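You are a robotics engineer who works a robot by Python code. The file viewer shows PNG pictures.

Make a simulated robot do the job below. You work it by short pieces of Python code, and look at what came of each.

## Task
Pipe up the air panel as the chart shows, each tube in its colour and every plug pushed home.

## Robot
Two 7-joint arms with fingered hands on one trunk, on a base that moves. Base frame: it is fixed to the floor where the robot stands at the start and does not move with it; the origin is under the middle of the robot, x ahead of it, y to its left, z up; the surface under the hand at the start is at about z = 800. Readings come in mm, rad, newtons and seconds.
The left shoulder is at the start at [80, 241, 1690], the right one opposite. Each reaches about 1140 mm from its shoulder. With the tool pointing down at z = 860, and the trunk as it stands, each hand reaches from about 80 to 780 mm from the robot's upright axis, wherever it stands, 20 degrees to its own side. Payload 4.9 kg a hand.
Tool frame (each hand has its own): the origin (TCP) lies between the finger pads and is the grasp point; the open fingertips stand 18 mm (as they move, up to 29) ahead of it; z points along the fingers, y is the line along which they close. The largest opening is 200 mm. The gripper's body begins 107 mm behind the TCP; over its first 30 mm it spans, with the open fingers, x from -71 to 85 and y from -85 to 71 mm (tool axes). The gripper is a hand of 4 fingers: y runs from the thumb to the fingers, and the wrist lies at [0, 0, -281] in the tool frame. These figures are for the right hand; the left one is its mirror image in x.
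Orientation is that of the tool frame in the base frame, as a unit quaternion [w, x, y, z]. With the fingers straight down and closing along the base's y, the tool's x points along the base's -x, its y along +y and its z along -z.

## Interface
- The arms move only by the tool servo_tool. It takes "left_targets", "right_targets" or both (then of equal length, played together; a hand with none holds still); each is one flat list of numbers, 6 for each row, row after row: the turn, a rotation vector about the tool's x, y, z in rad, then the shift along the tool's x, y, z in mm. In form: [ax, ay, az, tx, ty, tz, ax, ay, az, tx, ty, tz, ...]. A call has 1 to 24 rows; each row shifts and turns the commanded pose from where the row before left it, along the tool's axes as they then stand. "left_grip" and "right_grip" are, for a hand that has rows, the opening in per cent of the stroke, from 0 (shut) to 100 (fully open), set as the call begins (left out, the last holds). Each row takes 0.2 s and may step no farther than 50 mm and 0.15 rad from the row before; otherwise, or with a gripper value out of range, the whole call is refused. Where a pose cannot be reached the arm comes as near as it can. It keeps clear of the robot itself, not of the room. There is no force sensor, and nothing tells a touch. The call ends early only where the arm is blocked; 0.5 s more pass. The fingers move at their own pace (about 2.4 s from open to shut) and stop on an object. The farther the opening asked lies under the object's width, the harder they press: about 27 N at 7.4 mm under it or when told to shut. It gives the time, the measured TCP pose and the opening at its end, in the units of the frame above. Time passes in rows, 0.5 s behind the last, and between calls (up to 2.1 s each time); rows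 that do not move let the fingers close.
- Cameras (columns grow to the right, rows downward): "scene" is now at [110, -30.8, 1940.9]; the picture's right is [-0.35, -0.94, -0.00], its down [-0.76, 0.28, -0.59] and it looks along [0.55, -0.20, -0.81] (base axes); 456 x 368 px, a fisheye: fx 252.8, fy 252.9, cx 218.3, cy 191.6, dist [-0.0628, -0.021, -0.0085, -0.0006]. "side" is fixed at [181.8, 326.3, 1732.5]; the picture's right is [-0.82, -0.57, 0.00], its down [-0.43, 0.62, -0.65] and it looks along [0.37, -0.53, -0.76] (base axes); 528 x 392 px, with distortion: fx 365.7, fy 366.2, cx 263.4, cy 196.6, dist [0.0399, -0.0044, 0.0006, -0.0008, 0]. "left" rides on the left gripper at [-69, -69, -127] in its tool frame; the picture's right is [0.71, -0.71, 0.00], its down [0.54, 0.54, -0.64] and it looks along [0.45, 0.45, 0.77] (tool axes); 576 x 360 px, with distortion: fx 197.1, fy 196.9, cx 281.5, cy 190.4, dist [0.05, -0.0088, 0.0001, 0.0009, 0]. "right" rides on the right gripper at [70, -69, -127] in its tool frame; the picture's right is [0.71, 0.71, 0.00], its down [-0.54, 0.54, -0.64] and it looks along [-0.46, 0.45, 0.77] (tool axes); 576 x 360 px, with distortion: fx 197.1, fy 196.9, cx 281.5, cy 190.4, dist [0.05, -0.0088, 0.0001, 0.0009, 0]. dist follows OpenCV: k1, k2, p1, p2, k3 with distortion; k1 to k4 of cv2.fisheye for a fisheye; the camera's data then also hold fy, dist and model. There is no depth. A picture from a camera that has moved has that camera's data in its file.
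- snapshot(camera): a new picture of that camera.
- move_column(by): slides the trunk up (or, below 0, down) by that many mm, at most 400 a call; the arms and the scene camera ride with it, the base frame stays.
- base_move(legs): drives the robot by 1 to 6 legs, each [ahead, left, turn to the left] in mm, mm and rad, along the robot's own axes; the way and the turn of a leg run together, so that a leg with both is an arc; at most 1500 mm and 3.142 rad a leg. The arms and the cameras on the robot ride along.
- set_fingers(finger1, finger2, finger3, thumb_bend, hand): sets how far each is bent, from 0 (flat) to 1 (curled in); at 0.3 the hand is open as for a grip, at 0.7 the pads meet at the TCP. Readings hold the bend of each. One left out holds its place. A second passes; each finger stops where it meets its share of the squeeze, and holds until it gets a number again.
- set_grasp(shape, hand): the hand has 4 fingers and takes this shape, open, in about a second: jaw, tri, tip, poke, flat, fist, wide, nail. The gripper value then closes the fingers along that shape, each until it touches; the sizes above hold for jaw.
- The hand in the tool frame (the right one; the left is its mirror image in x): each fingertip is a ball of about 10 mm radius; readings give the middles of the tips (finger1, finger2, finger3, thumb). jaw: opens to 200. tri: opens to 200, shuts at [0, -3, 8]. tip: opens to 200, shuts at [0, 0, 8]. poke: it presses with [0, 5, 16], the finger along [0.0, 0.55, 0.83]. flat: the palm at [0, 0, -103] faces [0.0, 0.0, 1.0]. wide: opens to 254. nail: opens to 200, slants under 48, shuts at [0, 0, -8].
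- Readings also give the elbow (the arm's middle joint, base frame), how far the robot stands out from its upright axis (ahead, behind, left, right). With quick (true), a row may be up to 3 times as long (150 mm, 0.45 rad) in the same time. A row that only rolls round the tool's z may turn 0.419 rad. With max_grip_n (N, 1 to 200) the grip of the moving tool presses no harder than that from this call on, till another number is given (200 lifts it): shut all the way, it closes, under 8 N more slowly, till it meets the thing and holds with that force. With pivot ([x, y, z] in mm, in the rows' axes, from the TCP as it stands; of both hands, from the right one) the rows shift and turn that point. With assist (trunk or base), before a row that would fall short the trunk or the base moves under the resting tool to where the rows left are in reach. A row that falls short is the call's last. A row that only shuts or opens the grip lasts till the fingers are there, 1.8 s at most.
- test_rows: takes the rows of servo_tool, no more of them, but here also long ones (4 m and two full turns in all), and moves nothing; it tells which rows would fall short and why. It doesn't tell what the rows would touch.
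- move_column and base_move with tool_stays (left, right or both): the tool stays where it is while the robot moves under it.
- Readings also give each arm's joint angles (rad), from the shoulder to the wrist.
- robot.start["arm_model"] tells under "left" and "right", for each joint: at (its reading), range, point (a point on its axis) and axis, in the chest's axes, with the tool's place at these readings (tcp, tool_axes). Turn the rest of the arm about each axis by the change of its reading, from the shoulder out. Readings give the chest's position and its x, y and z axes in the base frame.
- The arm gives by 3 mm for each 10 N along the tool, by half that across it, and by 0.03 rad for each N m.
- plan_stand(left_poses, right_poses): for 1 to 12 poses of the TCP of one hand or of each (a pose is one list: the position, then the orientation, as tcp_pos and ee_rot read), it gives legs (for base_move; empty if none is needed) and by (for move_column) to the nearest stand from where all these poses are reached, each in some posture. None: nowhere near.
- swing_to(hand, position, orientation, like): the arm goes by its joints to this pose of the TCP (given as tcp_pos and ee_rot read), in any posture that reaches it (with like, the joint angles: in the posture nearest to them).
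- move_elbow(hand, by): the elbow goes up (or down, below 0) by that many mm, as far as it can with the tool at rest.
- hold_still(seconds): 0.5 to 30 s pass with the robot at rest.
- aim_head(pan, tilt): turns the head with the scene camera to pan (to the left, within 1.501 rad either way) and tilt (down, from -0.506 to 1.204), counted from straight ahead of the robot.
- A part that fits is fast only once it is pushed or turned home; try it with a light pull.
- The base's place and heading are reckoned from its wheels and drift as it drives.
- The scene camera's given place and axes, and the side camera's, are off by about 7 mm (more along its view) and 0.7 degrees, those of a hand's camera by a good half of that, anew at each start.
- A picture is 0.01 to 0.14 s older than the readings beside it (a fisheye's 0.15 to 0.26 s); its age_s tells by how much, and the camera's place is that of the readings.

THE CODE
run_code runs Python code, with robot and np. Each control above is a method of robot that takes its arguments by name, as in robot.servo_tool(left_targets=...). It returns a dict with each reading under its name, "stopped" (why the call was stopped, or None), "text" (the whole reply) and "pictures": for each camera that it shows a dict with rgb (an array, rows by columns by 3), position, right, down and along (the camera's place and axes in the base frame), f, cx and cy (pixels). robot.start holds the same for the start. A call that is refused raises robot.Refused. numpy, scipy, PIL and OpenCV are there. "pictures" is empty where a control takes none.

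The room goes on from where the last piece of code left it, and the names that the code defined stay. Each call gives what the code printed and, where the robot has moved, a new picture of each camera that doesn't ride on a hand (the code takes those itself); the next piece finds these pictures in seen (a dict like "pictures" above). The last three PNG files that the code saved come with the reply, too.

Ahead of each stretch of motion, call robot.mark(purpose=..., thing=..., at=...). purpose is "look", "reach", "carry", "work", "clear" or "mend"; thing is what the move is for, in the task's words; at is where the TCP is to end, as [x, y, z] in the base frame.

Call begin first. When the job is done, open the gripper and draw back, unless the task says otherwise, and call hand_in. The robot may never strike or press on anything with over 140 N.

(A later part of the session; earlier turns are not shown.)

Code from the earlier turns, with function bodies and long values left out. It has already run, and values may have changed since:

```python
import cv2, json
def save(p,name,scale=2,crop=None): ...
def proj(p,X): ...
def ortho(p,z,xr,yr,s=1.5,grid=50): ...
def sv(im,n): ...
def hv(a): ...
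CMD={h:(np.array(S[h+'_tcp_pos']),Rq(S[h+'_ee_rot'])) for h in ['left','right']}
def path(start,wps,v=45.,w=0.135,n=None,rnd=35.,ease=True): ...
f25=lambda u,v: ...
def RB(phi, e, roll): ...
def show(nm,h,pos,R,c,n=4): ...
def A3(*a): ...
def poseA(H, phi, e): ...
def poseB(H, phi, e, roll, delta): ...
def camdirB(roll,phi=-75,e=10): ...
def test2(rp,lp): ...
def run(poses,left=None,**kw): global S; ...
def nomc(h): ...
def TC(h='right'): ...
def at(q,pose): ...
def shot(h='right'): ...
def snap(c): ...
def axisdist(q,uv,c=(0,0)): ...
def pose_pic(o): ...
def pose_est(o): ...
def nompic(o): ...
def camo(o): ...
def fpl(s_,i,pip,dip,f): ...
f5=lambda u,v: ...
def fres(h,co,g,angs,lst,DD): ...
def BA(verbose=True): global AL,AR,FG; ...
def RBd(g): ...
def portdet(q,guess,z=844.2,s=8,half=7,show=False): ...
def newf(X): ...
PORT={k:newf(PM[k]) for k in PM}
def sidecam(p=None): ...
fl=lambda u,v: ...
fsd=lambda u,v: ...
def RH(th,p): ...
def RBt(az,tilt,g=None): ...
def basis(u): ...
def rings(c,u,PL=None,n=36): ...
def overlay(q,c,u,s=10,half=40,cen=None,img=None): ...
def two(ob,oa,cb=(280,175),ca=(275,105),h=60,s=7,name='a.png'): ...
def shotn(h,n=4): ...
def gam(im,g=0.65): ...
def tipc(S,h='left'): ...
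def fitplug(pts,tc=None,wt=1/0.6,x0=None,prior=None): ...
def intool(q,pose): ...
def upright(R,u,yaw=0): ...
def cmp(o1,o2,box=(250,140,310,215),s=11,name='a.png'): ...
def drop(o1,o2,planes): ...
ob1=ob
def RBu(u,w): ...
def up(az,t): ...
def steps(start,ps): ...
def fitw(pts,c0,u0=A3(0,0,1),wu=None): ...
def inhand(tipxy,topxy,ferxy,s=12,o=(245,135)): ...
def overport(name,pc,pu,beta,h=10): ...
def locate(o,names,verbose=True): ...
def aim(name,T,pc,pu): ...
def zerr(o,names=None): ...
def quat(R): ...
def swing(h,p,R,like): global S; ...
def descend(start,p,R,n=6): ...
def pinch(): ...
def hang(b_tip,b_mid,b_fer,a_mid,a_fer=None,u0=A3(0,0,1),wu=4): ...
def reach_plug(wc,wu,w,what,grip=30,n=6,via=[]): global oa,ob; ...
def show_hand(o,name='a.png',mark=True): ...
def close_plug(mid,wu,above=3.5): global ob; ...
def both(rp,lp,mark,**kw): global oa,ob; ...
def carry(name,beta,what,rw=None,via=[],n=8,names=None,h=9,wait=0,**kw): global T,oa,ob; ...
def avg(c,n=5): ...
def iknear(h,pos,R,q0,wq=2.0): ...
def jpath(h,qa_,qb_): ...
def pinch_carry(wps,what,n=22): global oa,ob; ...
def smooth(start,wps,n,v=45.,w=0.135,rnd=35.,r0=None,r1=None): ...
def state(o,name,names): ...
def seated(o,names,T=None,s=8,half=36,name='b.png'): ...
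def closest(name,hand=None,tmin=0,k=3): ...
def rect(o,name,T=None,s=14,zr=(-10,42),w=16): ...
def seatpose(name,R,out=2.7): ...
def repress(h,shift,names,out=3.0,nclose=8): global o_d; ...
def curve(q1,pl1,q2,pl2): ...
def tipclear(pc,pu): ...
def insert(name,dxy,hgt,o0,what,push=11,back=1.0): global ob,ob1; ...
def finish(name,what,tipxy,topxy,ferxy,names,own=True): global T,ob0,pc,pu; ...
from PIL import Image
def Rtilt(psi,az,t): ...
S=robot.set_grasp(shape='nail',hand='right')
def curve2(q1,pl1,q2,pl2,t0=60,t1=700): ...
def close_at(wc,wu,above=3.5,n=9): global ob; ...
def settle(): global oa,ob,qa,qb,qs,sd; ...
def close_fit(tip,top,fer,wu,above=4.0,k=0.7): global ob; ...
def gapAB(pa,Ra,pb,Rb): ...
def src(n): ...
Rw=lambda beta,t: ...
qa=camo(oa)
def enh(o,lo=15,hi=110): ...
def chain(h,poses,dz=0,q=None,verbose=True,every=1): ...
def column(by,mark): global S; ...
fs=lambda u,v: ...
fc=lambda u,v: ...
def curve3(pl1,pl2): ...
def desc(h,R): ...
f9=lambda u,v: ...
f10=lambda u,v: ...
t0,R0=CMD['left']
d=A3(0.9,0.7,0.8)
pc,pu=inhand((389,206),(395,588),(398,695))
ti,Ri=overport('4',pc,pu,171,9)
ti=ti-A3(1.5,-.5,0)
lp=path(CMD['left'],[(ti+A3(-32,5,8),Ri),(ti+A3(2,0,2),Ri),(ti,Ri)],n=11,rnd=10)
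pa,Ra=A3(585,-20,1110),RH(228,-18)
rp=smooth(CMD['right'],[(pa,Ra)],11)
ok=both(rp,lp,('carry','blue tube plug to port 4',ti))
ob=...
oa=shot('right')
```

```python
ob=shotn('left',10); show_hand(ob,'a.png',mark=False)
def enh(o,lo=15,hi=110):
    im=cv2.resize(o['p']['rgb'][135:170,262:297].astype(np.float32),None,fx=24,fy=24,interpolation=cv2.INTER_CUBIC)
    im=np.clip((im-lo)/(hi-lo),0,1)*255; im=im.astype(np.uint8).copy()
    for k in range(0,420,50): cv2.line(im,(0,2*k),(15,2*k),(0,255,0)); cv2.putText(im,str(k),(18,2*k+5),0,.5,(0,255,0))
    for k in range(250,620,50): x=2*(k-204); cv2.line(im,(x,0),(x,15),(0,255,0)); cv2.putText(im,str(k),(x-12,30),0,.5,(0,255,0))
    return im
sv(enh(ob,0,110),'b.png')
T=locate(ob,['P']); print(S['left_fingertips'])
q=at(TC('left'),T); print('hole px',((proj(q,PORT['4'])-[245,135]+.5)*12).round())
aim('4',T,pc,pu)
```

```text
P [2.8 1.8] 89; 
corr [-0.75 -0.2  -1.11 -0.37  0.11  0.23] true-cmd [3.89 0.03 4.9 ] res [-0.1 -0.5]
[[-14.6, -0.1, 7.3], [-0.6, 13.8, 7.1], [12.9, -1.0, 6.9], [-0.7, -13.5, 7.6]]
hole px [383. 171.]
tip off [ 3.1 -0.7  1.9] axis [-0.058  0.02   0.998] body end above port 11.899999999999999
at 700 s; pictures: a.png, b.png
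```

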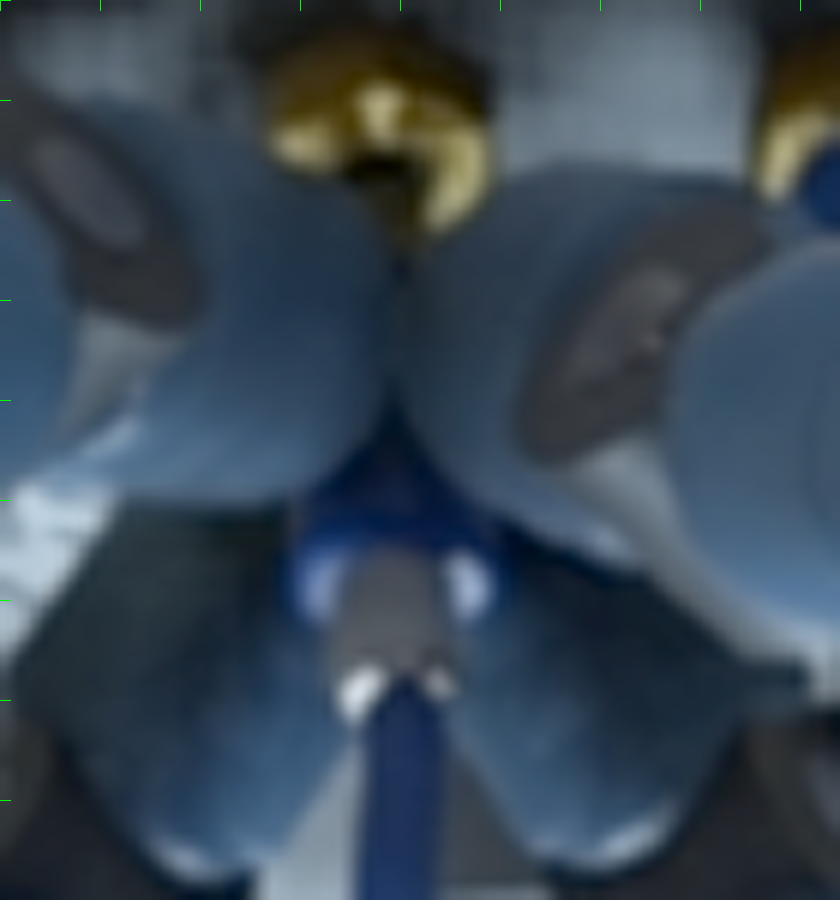

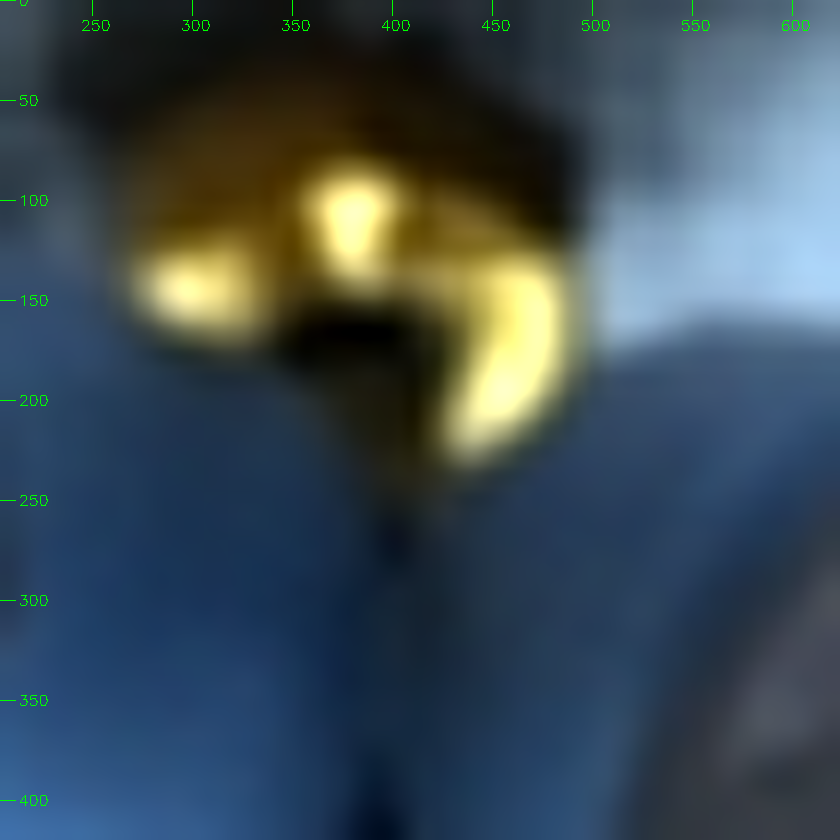

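```python
t0,R0=CMD['left']; t1=t0+A3(-2.0,0.3,8.5)
robot.mark(purpose='mend',thing='blue tube plug over the hole of port 4',at=t1.round().tolist())
run(None,[(t0+A3(0,0,6),R0),(t1,R0)])
ob=shotn('left',6); ob0=ob; T=locate(ob,['P']); dxy,hgt=aim('4',T,pc,pu); print(dxy,hgt)
ok=insert('4',A3(0,0,0),hgt-0.5,ob0,'blue tube plug into port 4')
if not ok: ob=shotn('left',4)
Image.fromarray(np.hstack([cv2.resize(gam(o['p']['rgb'][135:210,250:310]),None,fx=9,fy=9,interpolation=cv2.INTER_CUBIC) for o in (ob0,ob1,ob)])).save('a.png')
T2=locate(ob,['P'],False); print('body end above port',((T2[0]+T2[1]@pc-PORT['4'])-[0,0,13]).round(1))
save(dict(rgb=gam(ob['p']['rgb'],.8)),'b.png',2.5); oa=shot('right'); save(oa['p'],'c.png',2.5)
```

```text
t 700.8 left [504.6 -42.6 883.3] err [ 4.2 -1.1  0.8] [ 0.3 -0.4  0.1] q [1.51, -0.77, -0.69, 1.89, -0.2, -1.09, -1.88] w 12.0 chest 1647.9
P [1.5 0.5] 90; 
corr [-0.54  0.16 -0.49 -0.14  0.07  0.18] true-cmd [ 3.35 -0.64  0.32] res [ 0.  -0.3]
tip off [ 0.4 -1.1  5.8] axis [-0.055  0.021  0.998] body end above port 15.8
[-0.07991238  0.93753373  0.        ] 15.782480149687785
t 702.0 left [504.3 -41.6 877.4] err [ 3.9 -0.1  4.2] [ 0.4 -0.4  0. ] q [1.52, -0.76, -0.68, 1.87, -0.2, -1.07, -1.89] w 12.1 chest 1649.3
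entry lag [-0.1  0.7  2.9]
t 704.2 left [505.5 -42.  867.7] err [ 5.1 -0.5  1.5] [ 0.6 -0.4  0. ] q [1.52, -0.76, -0.68, 1.84, -0.19, -1.05, -1.88] w 12.2 chest 1648.5
rest lag [ 0.4  0.6 -0.3] [[-14.6, -0.1, 7.3], [-0.6, 13.8, 7.0], [12.9, -1.0, 6.9], [-0.7, -13.5, 7.6]]

corr [-0.42  0.04 -0.52 -0.16  0.05  0.14] true-cmd [ 3.88 -0.18  0.02] res [-0.  -0.2]
body end above port [-0.3 -0.1 -0.8]
at 705 s; pictures: scene, side, a.png, b.png, c.png
```

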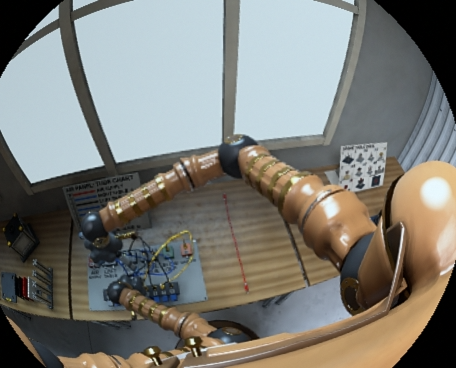

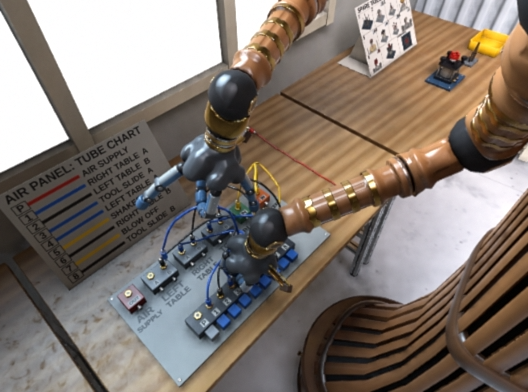

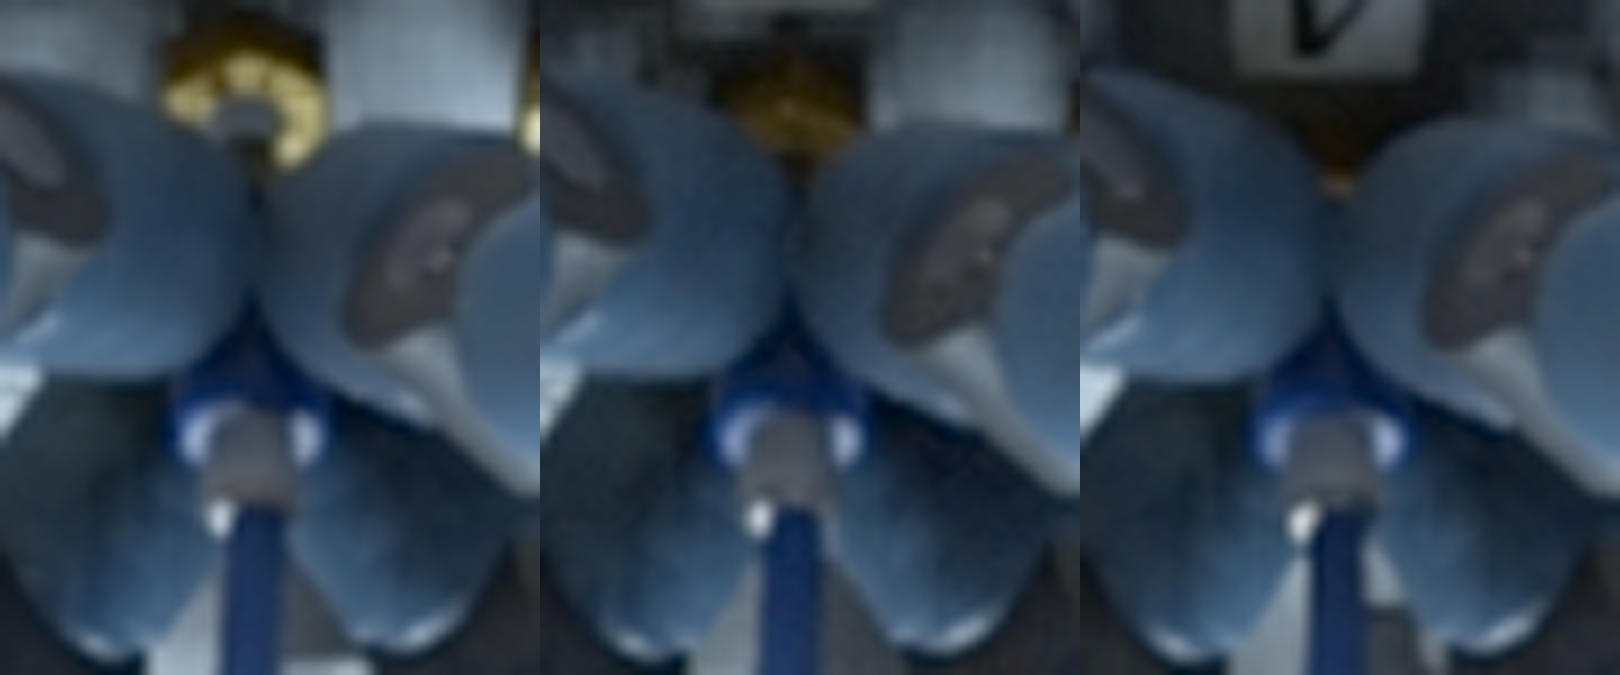

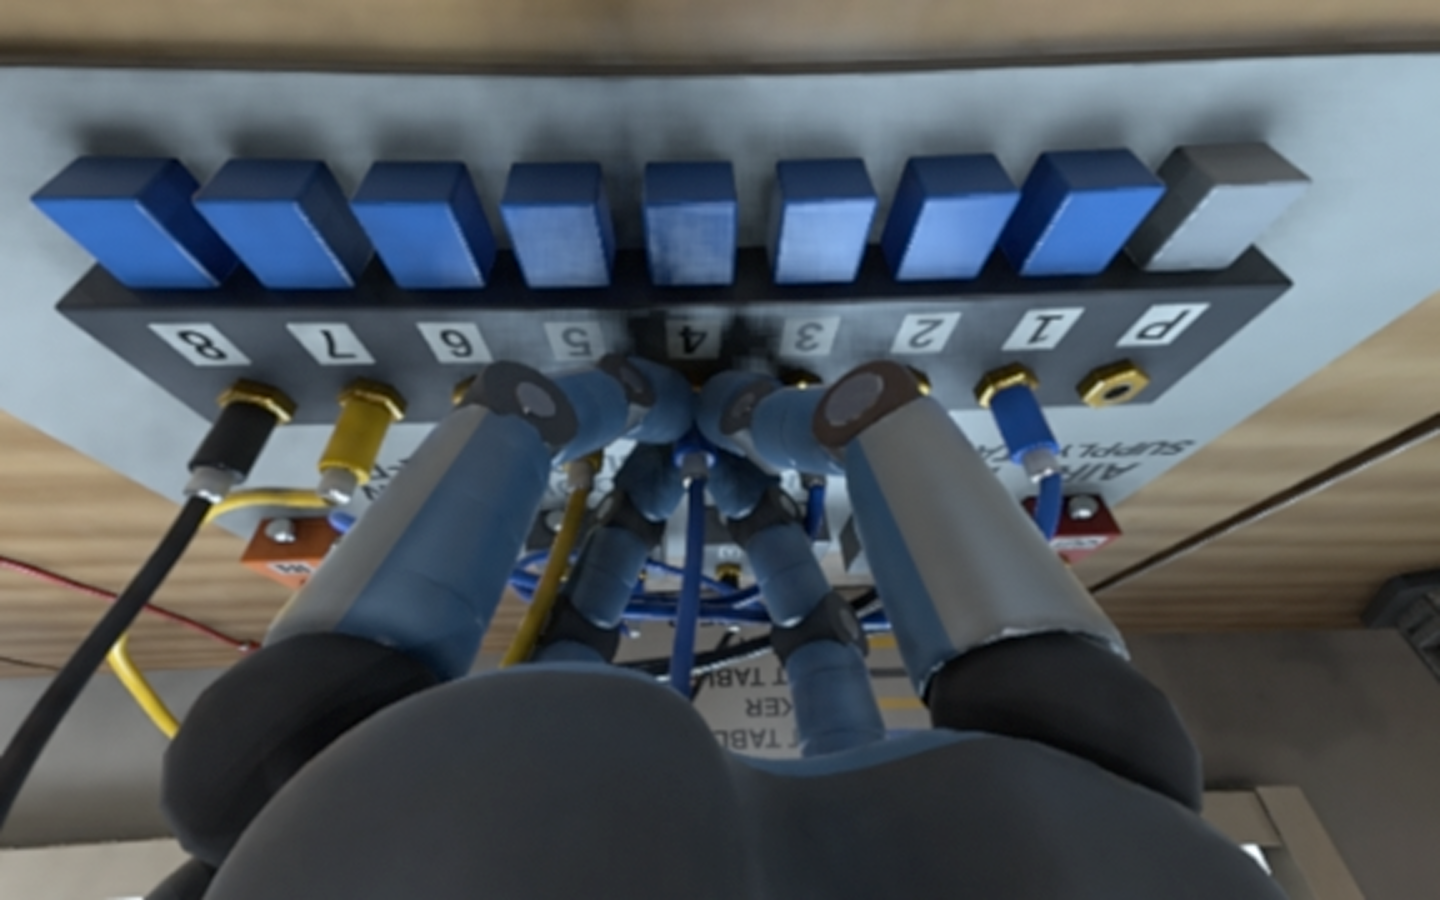

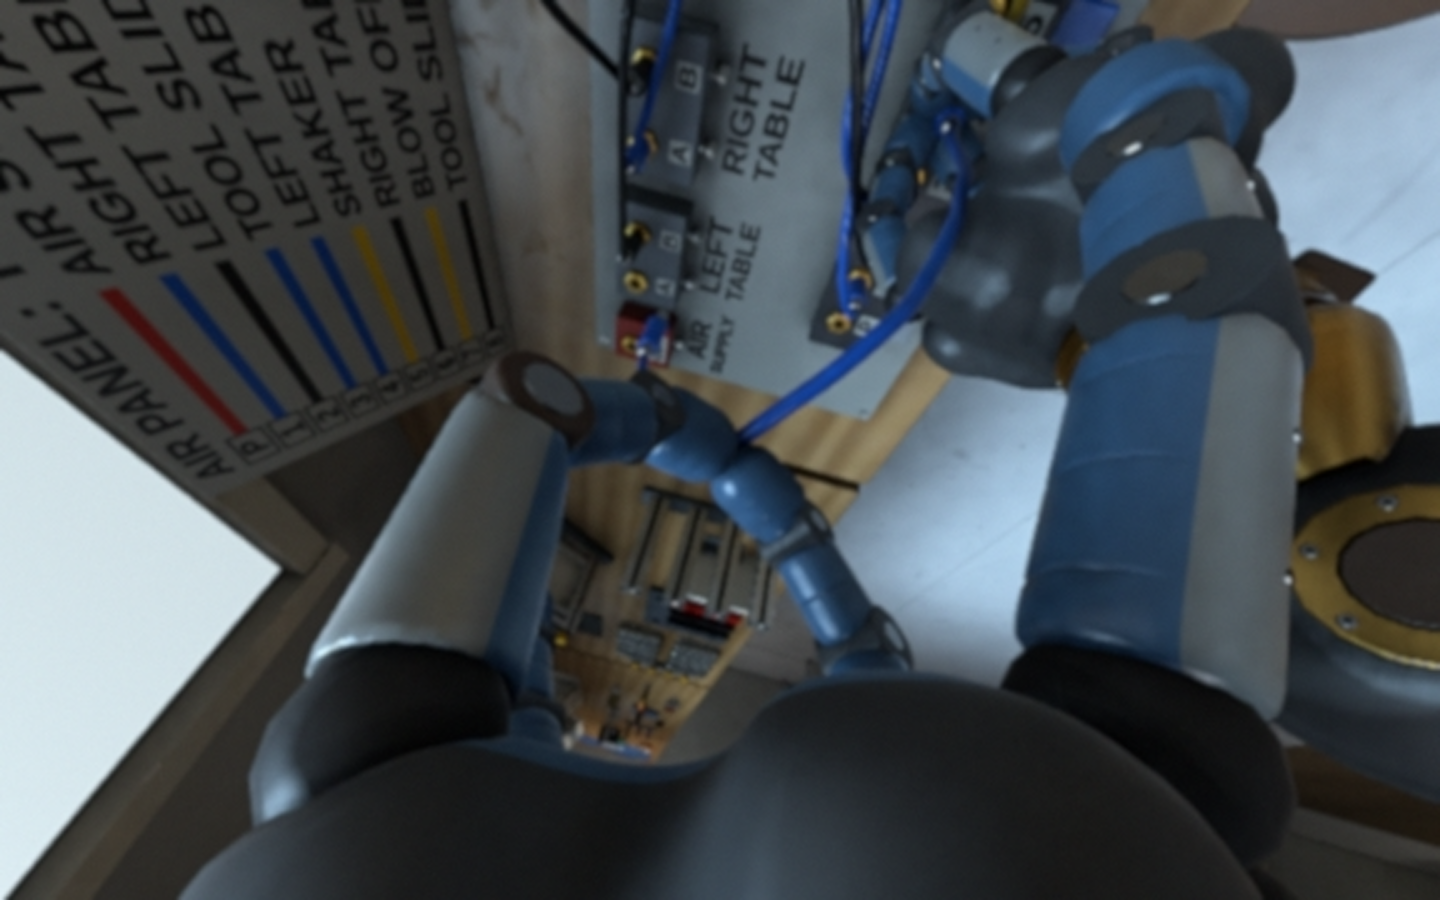

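```python
t0,R0=CMD['left']; t0=t0+A3(2,0,0)
lp=[(t0,R0)]*2+path((t0,R0),[(t0+A3(-4,2,30),R0),(A3(466,-24,922),Rw(170,19)),(A3(436,2,944),Rw(160,23))],n=7,rnd=10)
both(None,lp,('clear','blue tube plug in port 4',lp[-1][0]),left_grip=17)
ob=shotn('left',4); save(dict(rgb=gam(ob['p']['rgb'],.8)),'b.png',2.5)
T=locate(ob,['P'])
sv(np.hstack([rect(ob,n_,T,9,(-16,50),15) for n_ in ['5','4','3','2','1']]),'a.png')
sd=avg('side',2); save(sd,'c.png',2.5)
```

```text
L (np.float64(22.2), np.float64(0.069))
t 706.9 left [439.6   2.1 944.9] err [3.6 0.1 0.9] [ 0.3 -0.   0.2] q [1.37, -0.73, -0.46, 2.12, 0.09, -1.36, -2.18] w 33.7 chest 1649.1
P [2.  0.9] 46; 
corr [-0.5  -0.41 -0.73 -0.25  0.25  0.04] true-cmd [2.8  0.03 0.23] res [-0.2 -0.4]
at 709 s; pictures: scene, side, b.png, a.png, c.png
```

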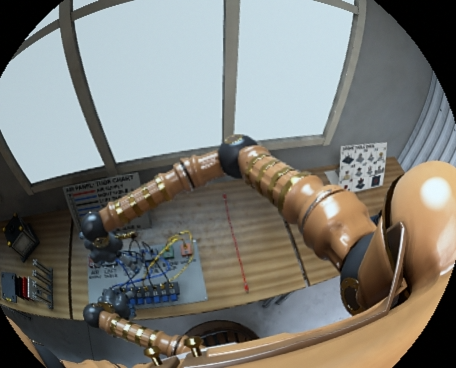

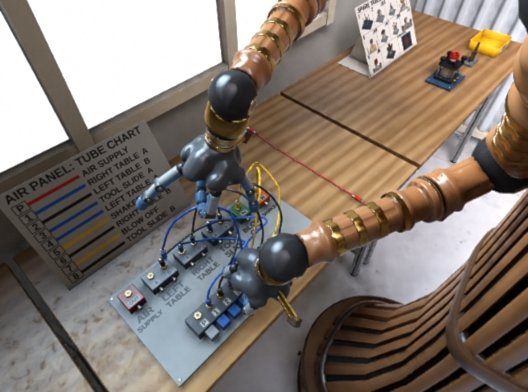

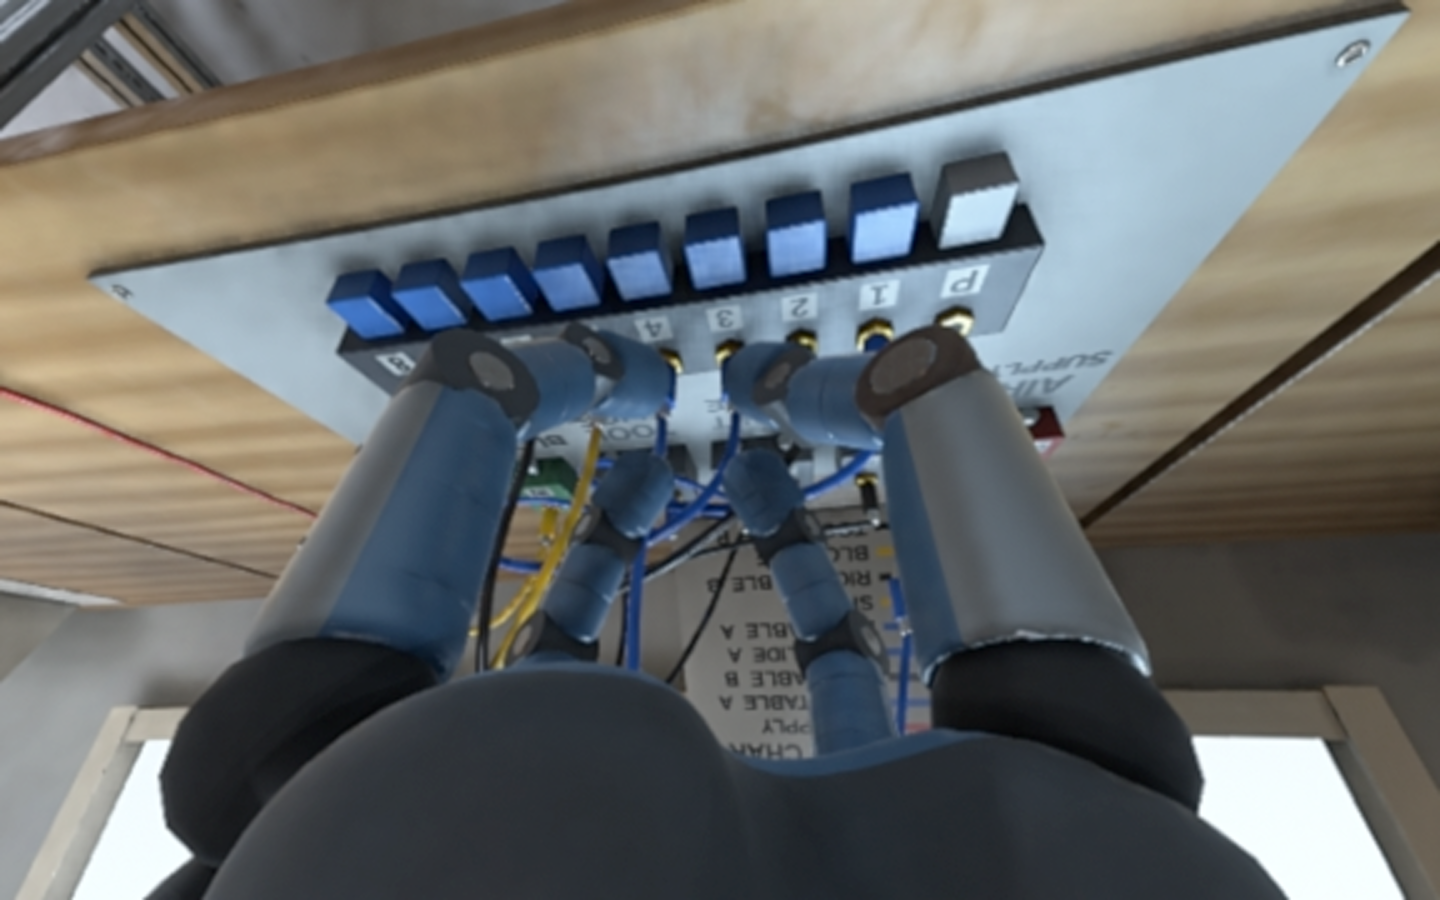

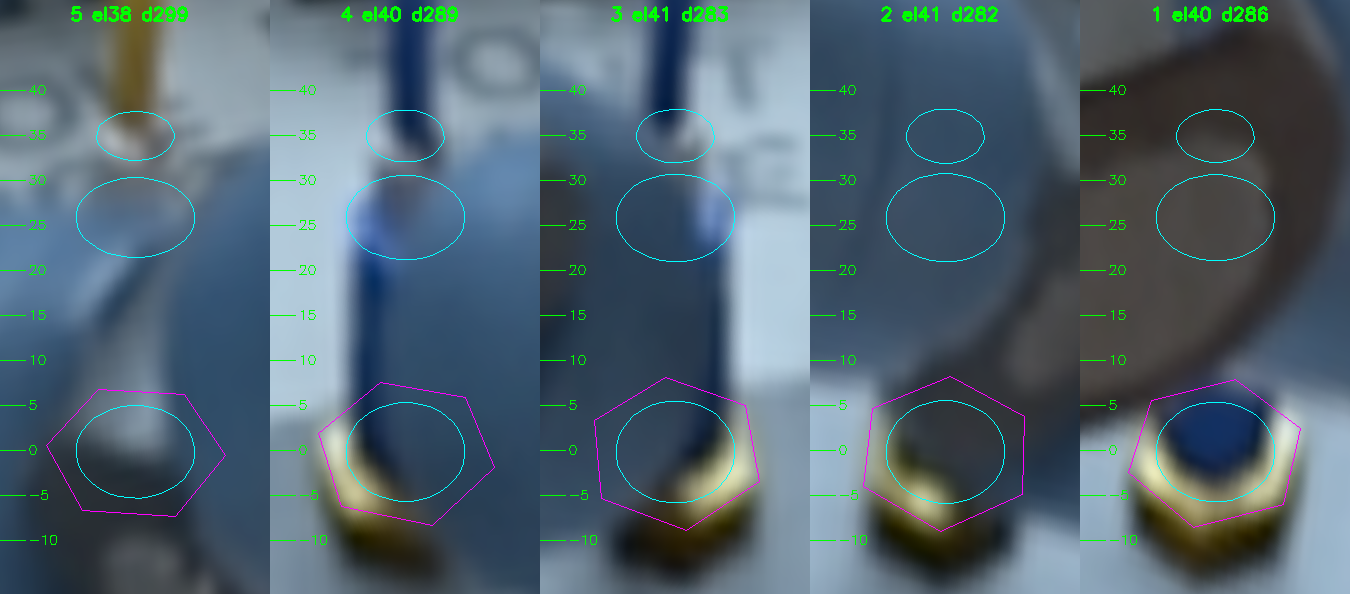

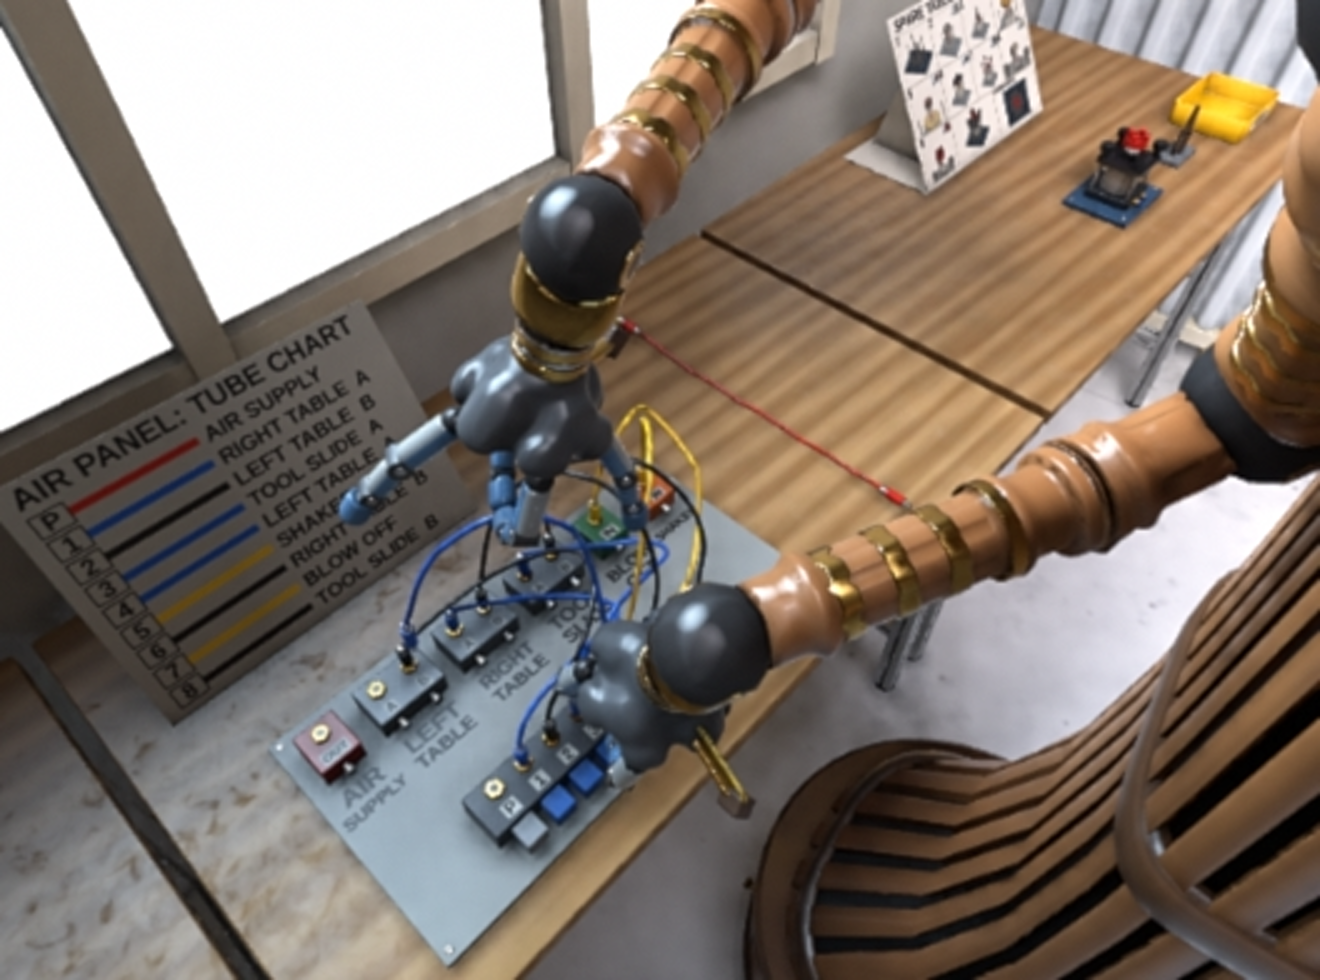

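```python
qb=camo(ob); qs=sidecam(sd)
wc,wu=fitw([(qb,0,f25(898,598),.7),(qb,22,f25(905,629),.7),(qs,22,f25(406,627),.7),(qs,0,f25(408,639),.7)],A3(660,45,937),wu=20)
wp=wc+82*hv(78)+A3(0,0,45)
lp=smooth(CMD['left'],[(A3(450,110,980),Rw(140,26)),(A3(560,175,990),Rw(108,30)),(wp,Rw(78,30))],16,r0=4,r1=4)
pa,Ra=CMD['right']
for p,R in lp[2::3]+[lp[-1]]: gapAB(pa,Ra,p,R)
w=up(78,29); Rg=RBu(wu,w); gapAB(*CMD['right'],wc+4*wu-8*Rg[:,2],Rg)
ok=both(None,lp,('reach','far plug of the blue tube',wc+A3(0,0,4)),left_grip=28)
if ok: settle()
```

```text
c [658.4  63.8 948.2] u [-0.025 -0.005  1.   ] tilt 1.5 az -168.0 res [ 0.9 -1.5  0.6  0.4 -0.  -1.3  1.2 -1.3 -0.5 -0.1]
f1 s51 111; f1m s104 132; f3 s95 198; f3m s139 193; tcp s83 129; k2 s146 107; kt s106 190
f1 s-9 205; f1m s45 192; f3 s68 165; f3m s105 177; tcp s39 153; k2 s102 126; kt s56 208
f1 s-46 238; f1m s8 252; f3 s69 127; f3m s98 156; tcp s20 172; k2 s79 146; kt s35 227
f1 s-63 249; f1m s-8 269; f3 s85 83; f3m s108 128; tcp s19 167; k2 s70 158; kt s36 213
f1 s-73 258; f1m s-18 279; f3 s91 66; f3m s111 120; tcp s17 172; k2 s62 173; kt s37 207
f1 s-73 259; f1m s-18 280; f3 s91 66; f3m s111 120; tcp s16 173; k2 s62 174; kt s37 207
f1 s-1 212; f1m s54 192; f3 s161 27; f3m s182 91; tcp s88 98; k2 s134 130; kt s109 146
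L (np.float64(35.8), np.float64(0.12))
t 713.4 left [676.2 143.7 995.3] err [ 0.7 -0.3  2.1] [0.3 0.  0.4] q [0.92, 0.52, -0.73, 1.18, 0.81, -1.8, -2.76] w 55.3 chest 1649.4
frames 2
at 713 s; pictures: scene, side, a.png, b.png, c.png
```

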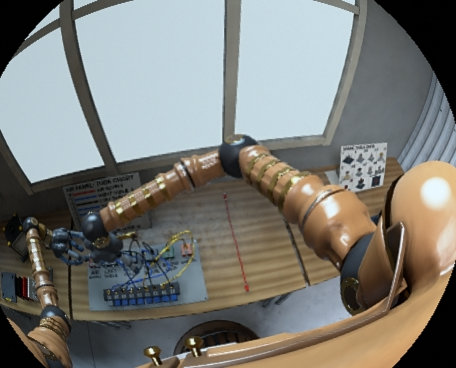

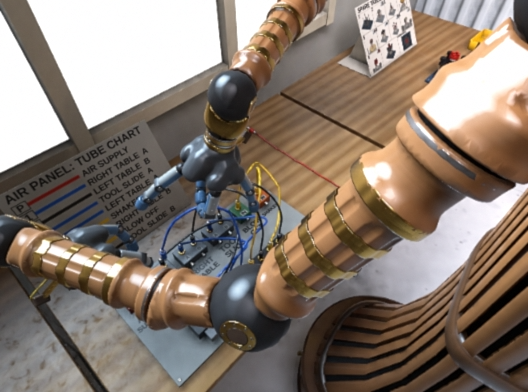

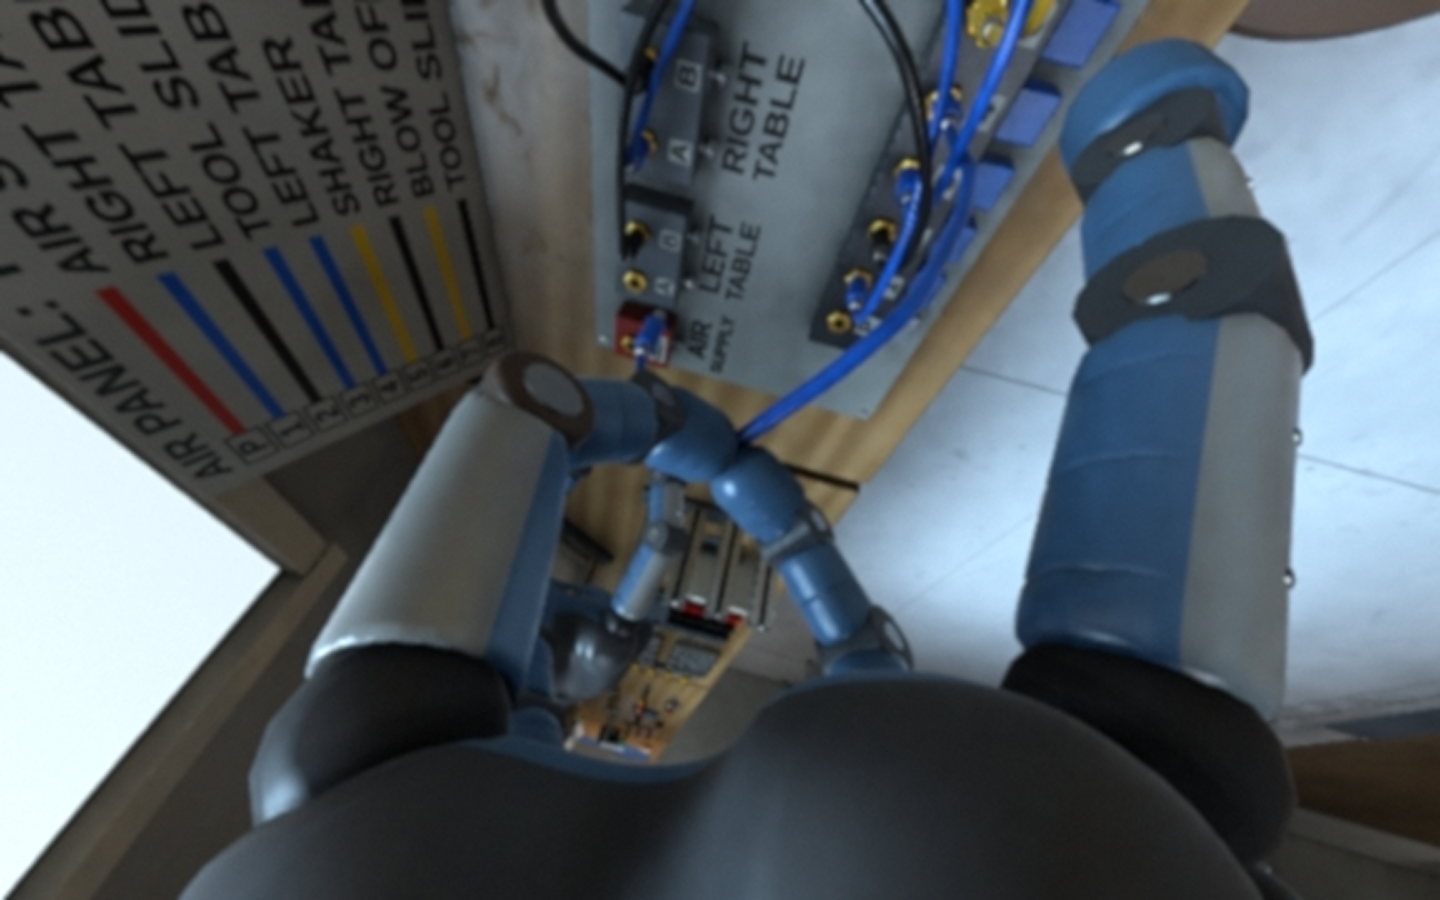

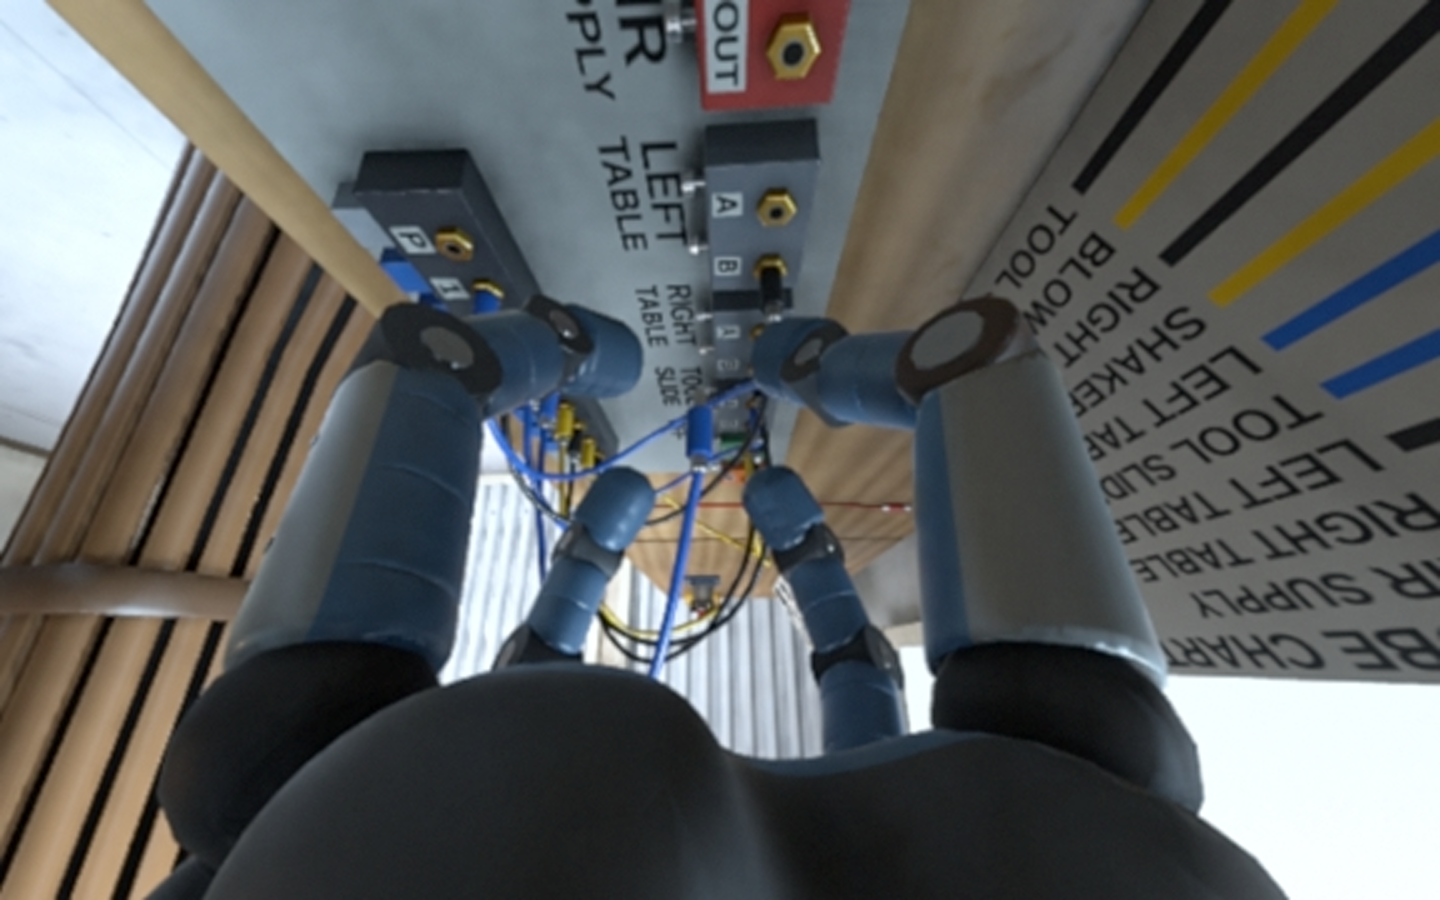

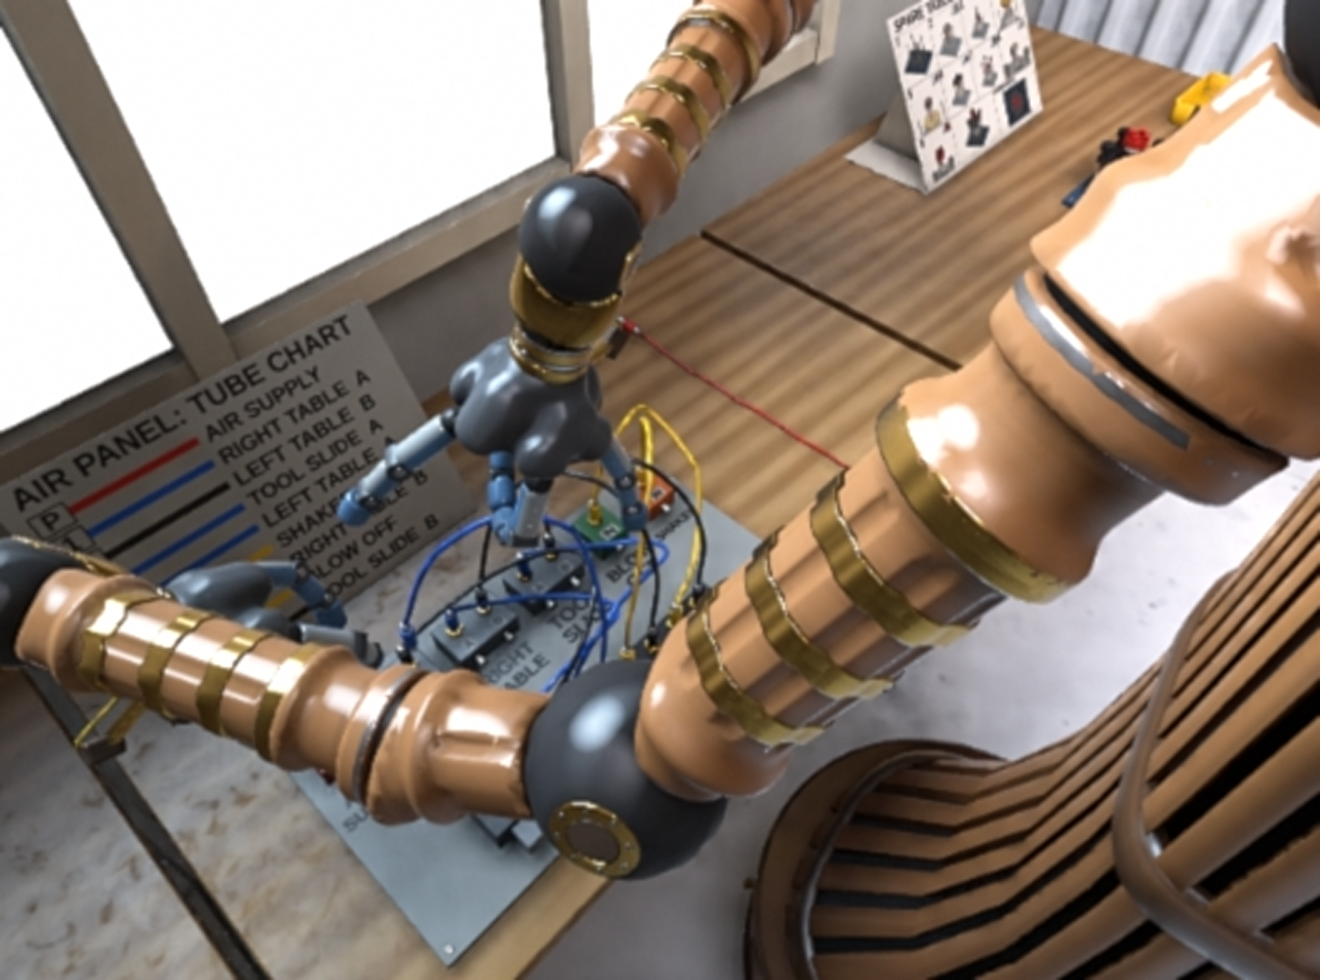

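```python
wc,wu=fitw([(qb,-22.9,f25(699,391),.9),(qb,0,f25(700,431),.5),(qb,22,f25(700,467),.5),(qa,22,f25(642,347),.7),(qa,0,f25(652,329),.7),(qs,22,f25(406,627),.7),(qs,0,f25(408,639),.7)],A3(658,64,948),wu=20)
w=up(78,29); Rg=RBu(wu,w); gapAB(*CMD['right'],wc+4*wu-8*Rg[:,2],Rg)
ok=reach_plug(wc,wu,w,'far plug of the blue tube',grip=28,n=6)
```

```text
c [660.1  62.7 945.8] u [ 0.013 -0.005  1.   ] tilt 0.8 az -22.0 res [ 0.4 -0.   0.1 -1.6  0.4  0.6  1.   1.3  0.8  0.2 -0.3 -1.6  1.2 -1.5
  0.3 -0.1]
f1 s2 213; f1m s57 193; f3 s164 29; f3m s184 94; tcp s90 99; k2 s136 133; kt s112 146
in-hand tilt 29.1
(np.float64(19.9), np.float64(0.011))
every row is in reach
left fingertips at the last pose, as now bent (base frame): [[641.0, 91.0, 938.0], [632.0, 45.0, 964.0], [685.0, 34.0, 963.0], [694.0, 81.0, 938.0]]
t 715.0 left [662.7  65.5 958.8] err [ 1.8 -1.   2.1] [-0.1 -0.3 -0.1] q [0.88, 0.4, -0.76, 1.26, 0.75, -1.74, -2.68] w 55.3 chest 1649.2
at 715 s; pictures: scene, side, a.png
```

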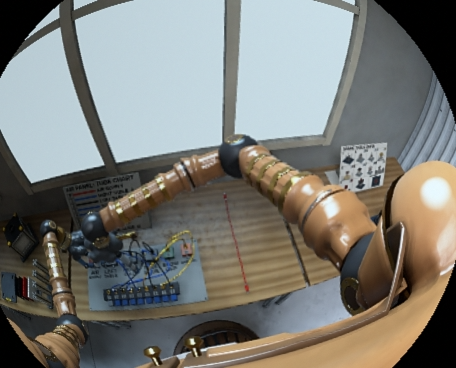

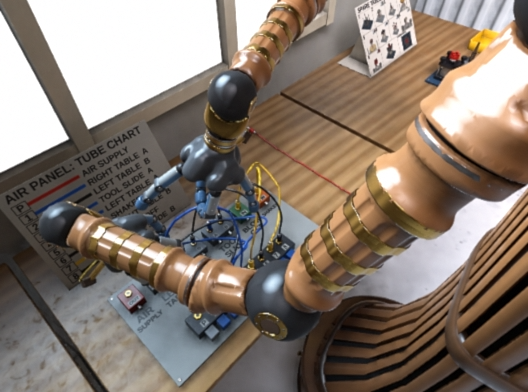

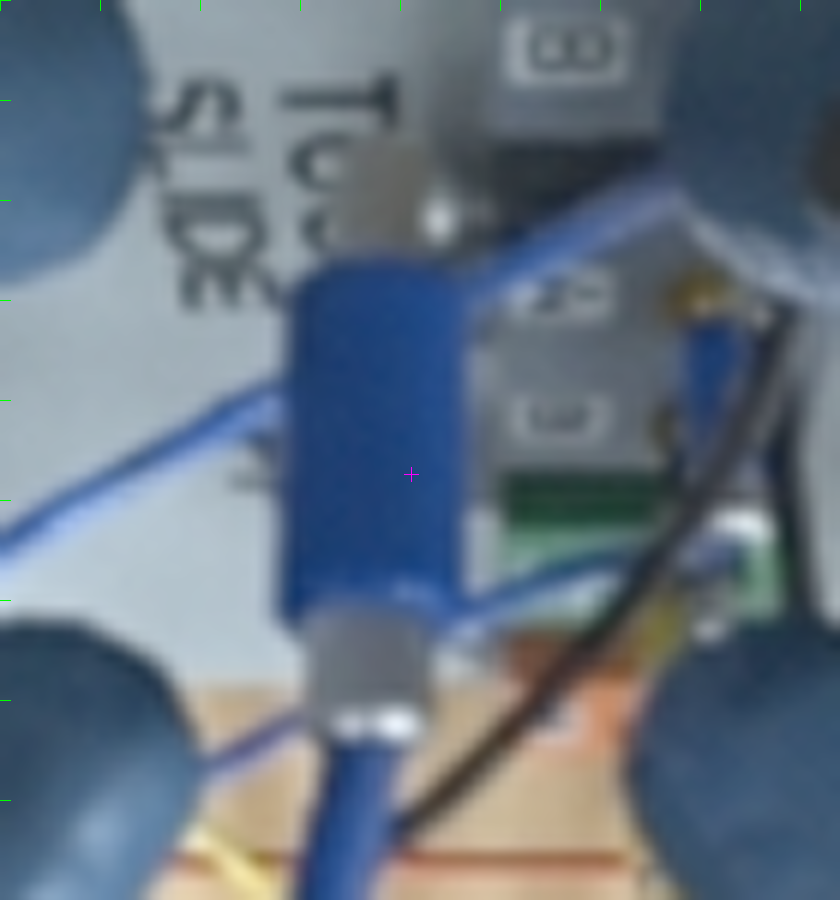

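```python
close_fit((384,157),(371,620),(368,736),wu,4.0,0.4)
```

```text
size [-5.9 -2.6  3.6] plane [-2.8  0.8 10.4] shift [-2.6  0.8 -3.8]
t 717.2 left [661.5  69.4 960.8] err [ 2.4 -0.4  1.3] [-0.1 -0.3 -0.1] q [0.89, 0.4, -0.75, 1.27, 0.75, -1.75, -2.68] w 10.9 chest 1649.2
[[-14.8, -0.4, 8.1], [-0.9, 13.6, 8.3], [12.9, -0.1, 7.3], [0.1, -12.3, 7.4]]
at 717 s; pictures: scene, side, a.png
```

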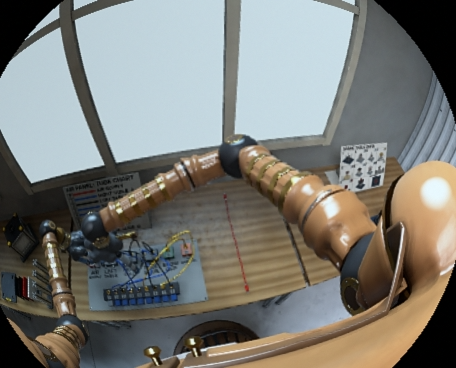

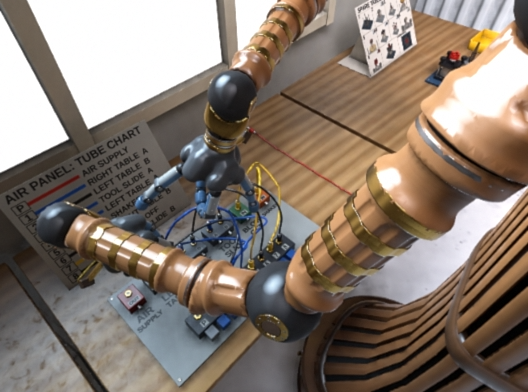

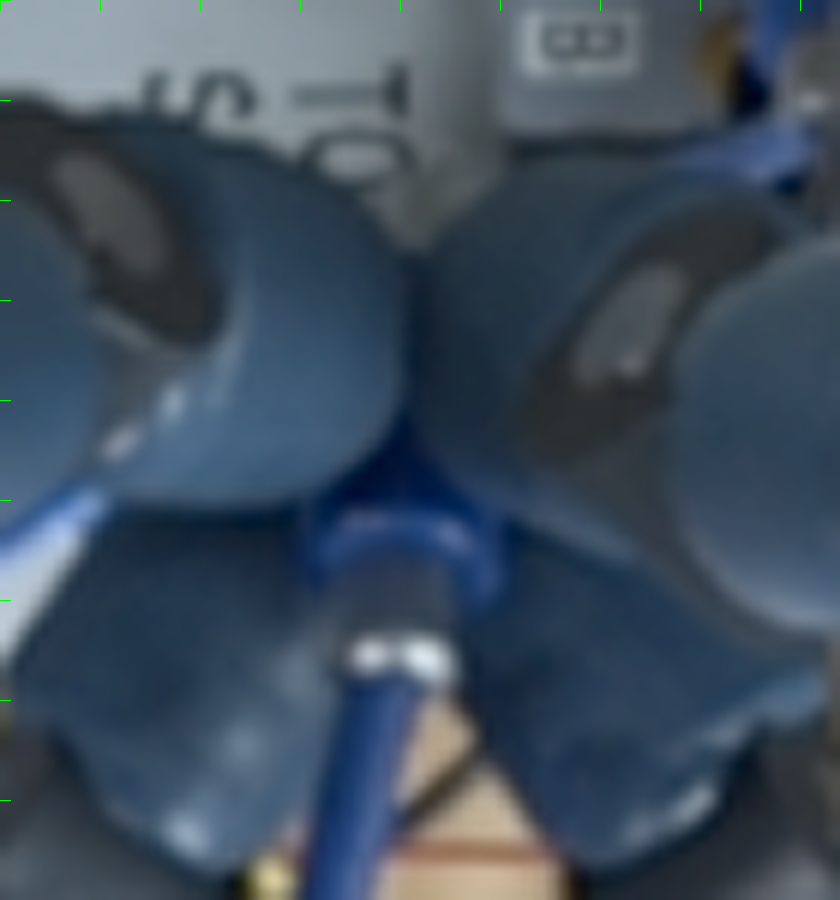

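```python
ob=shotn('left',10); sv(enh(ob,30,130),'a.png')
sd=avg('side',4); qs=sidecam(sd); sv(ortho(qs,804.5,(330,930),(-700,-400),s=2),'b.png')
pc,pu=inhand((422,222),(400,570),(395,680)); tipclear(pc,pu)
```

```text
c [-0.9 -0.6 11.3] u [ 0.141  0.191 -0.972] tilt 13.7 tip [-4.3 -5.1 34.6] res [-0.4 -0.5 -0.2 -0.1 -0.1  0.8  1.  -0.9] sd [0.33 0.34 0.67 0.01 0.01]
tips above body end [14.1 18.6 18.9 14.7] radius [14.2 13.4 13.1 12.3] gap to nut [5.1 9.2 9.4 4.9]
at 717 s; pictures: a.png, b.png
```

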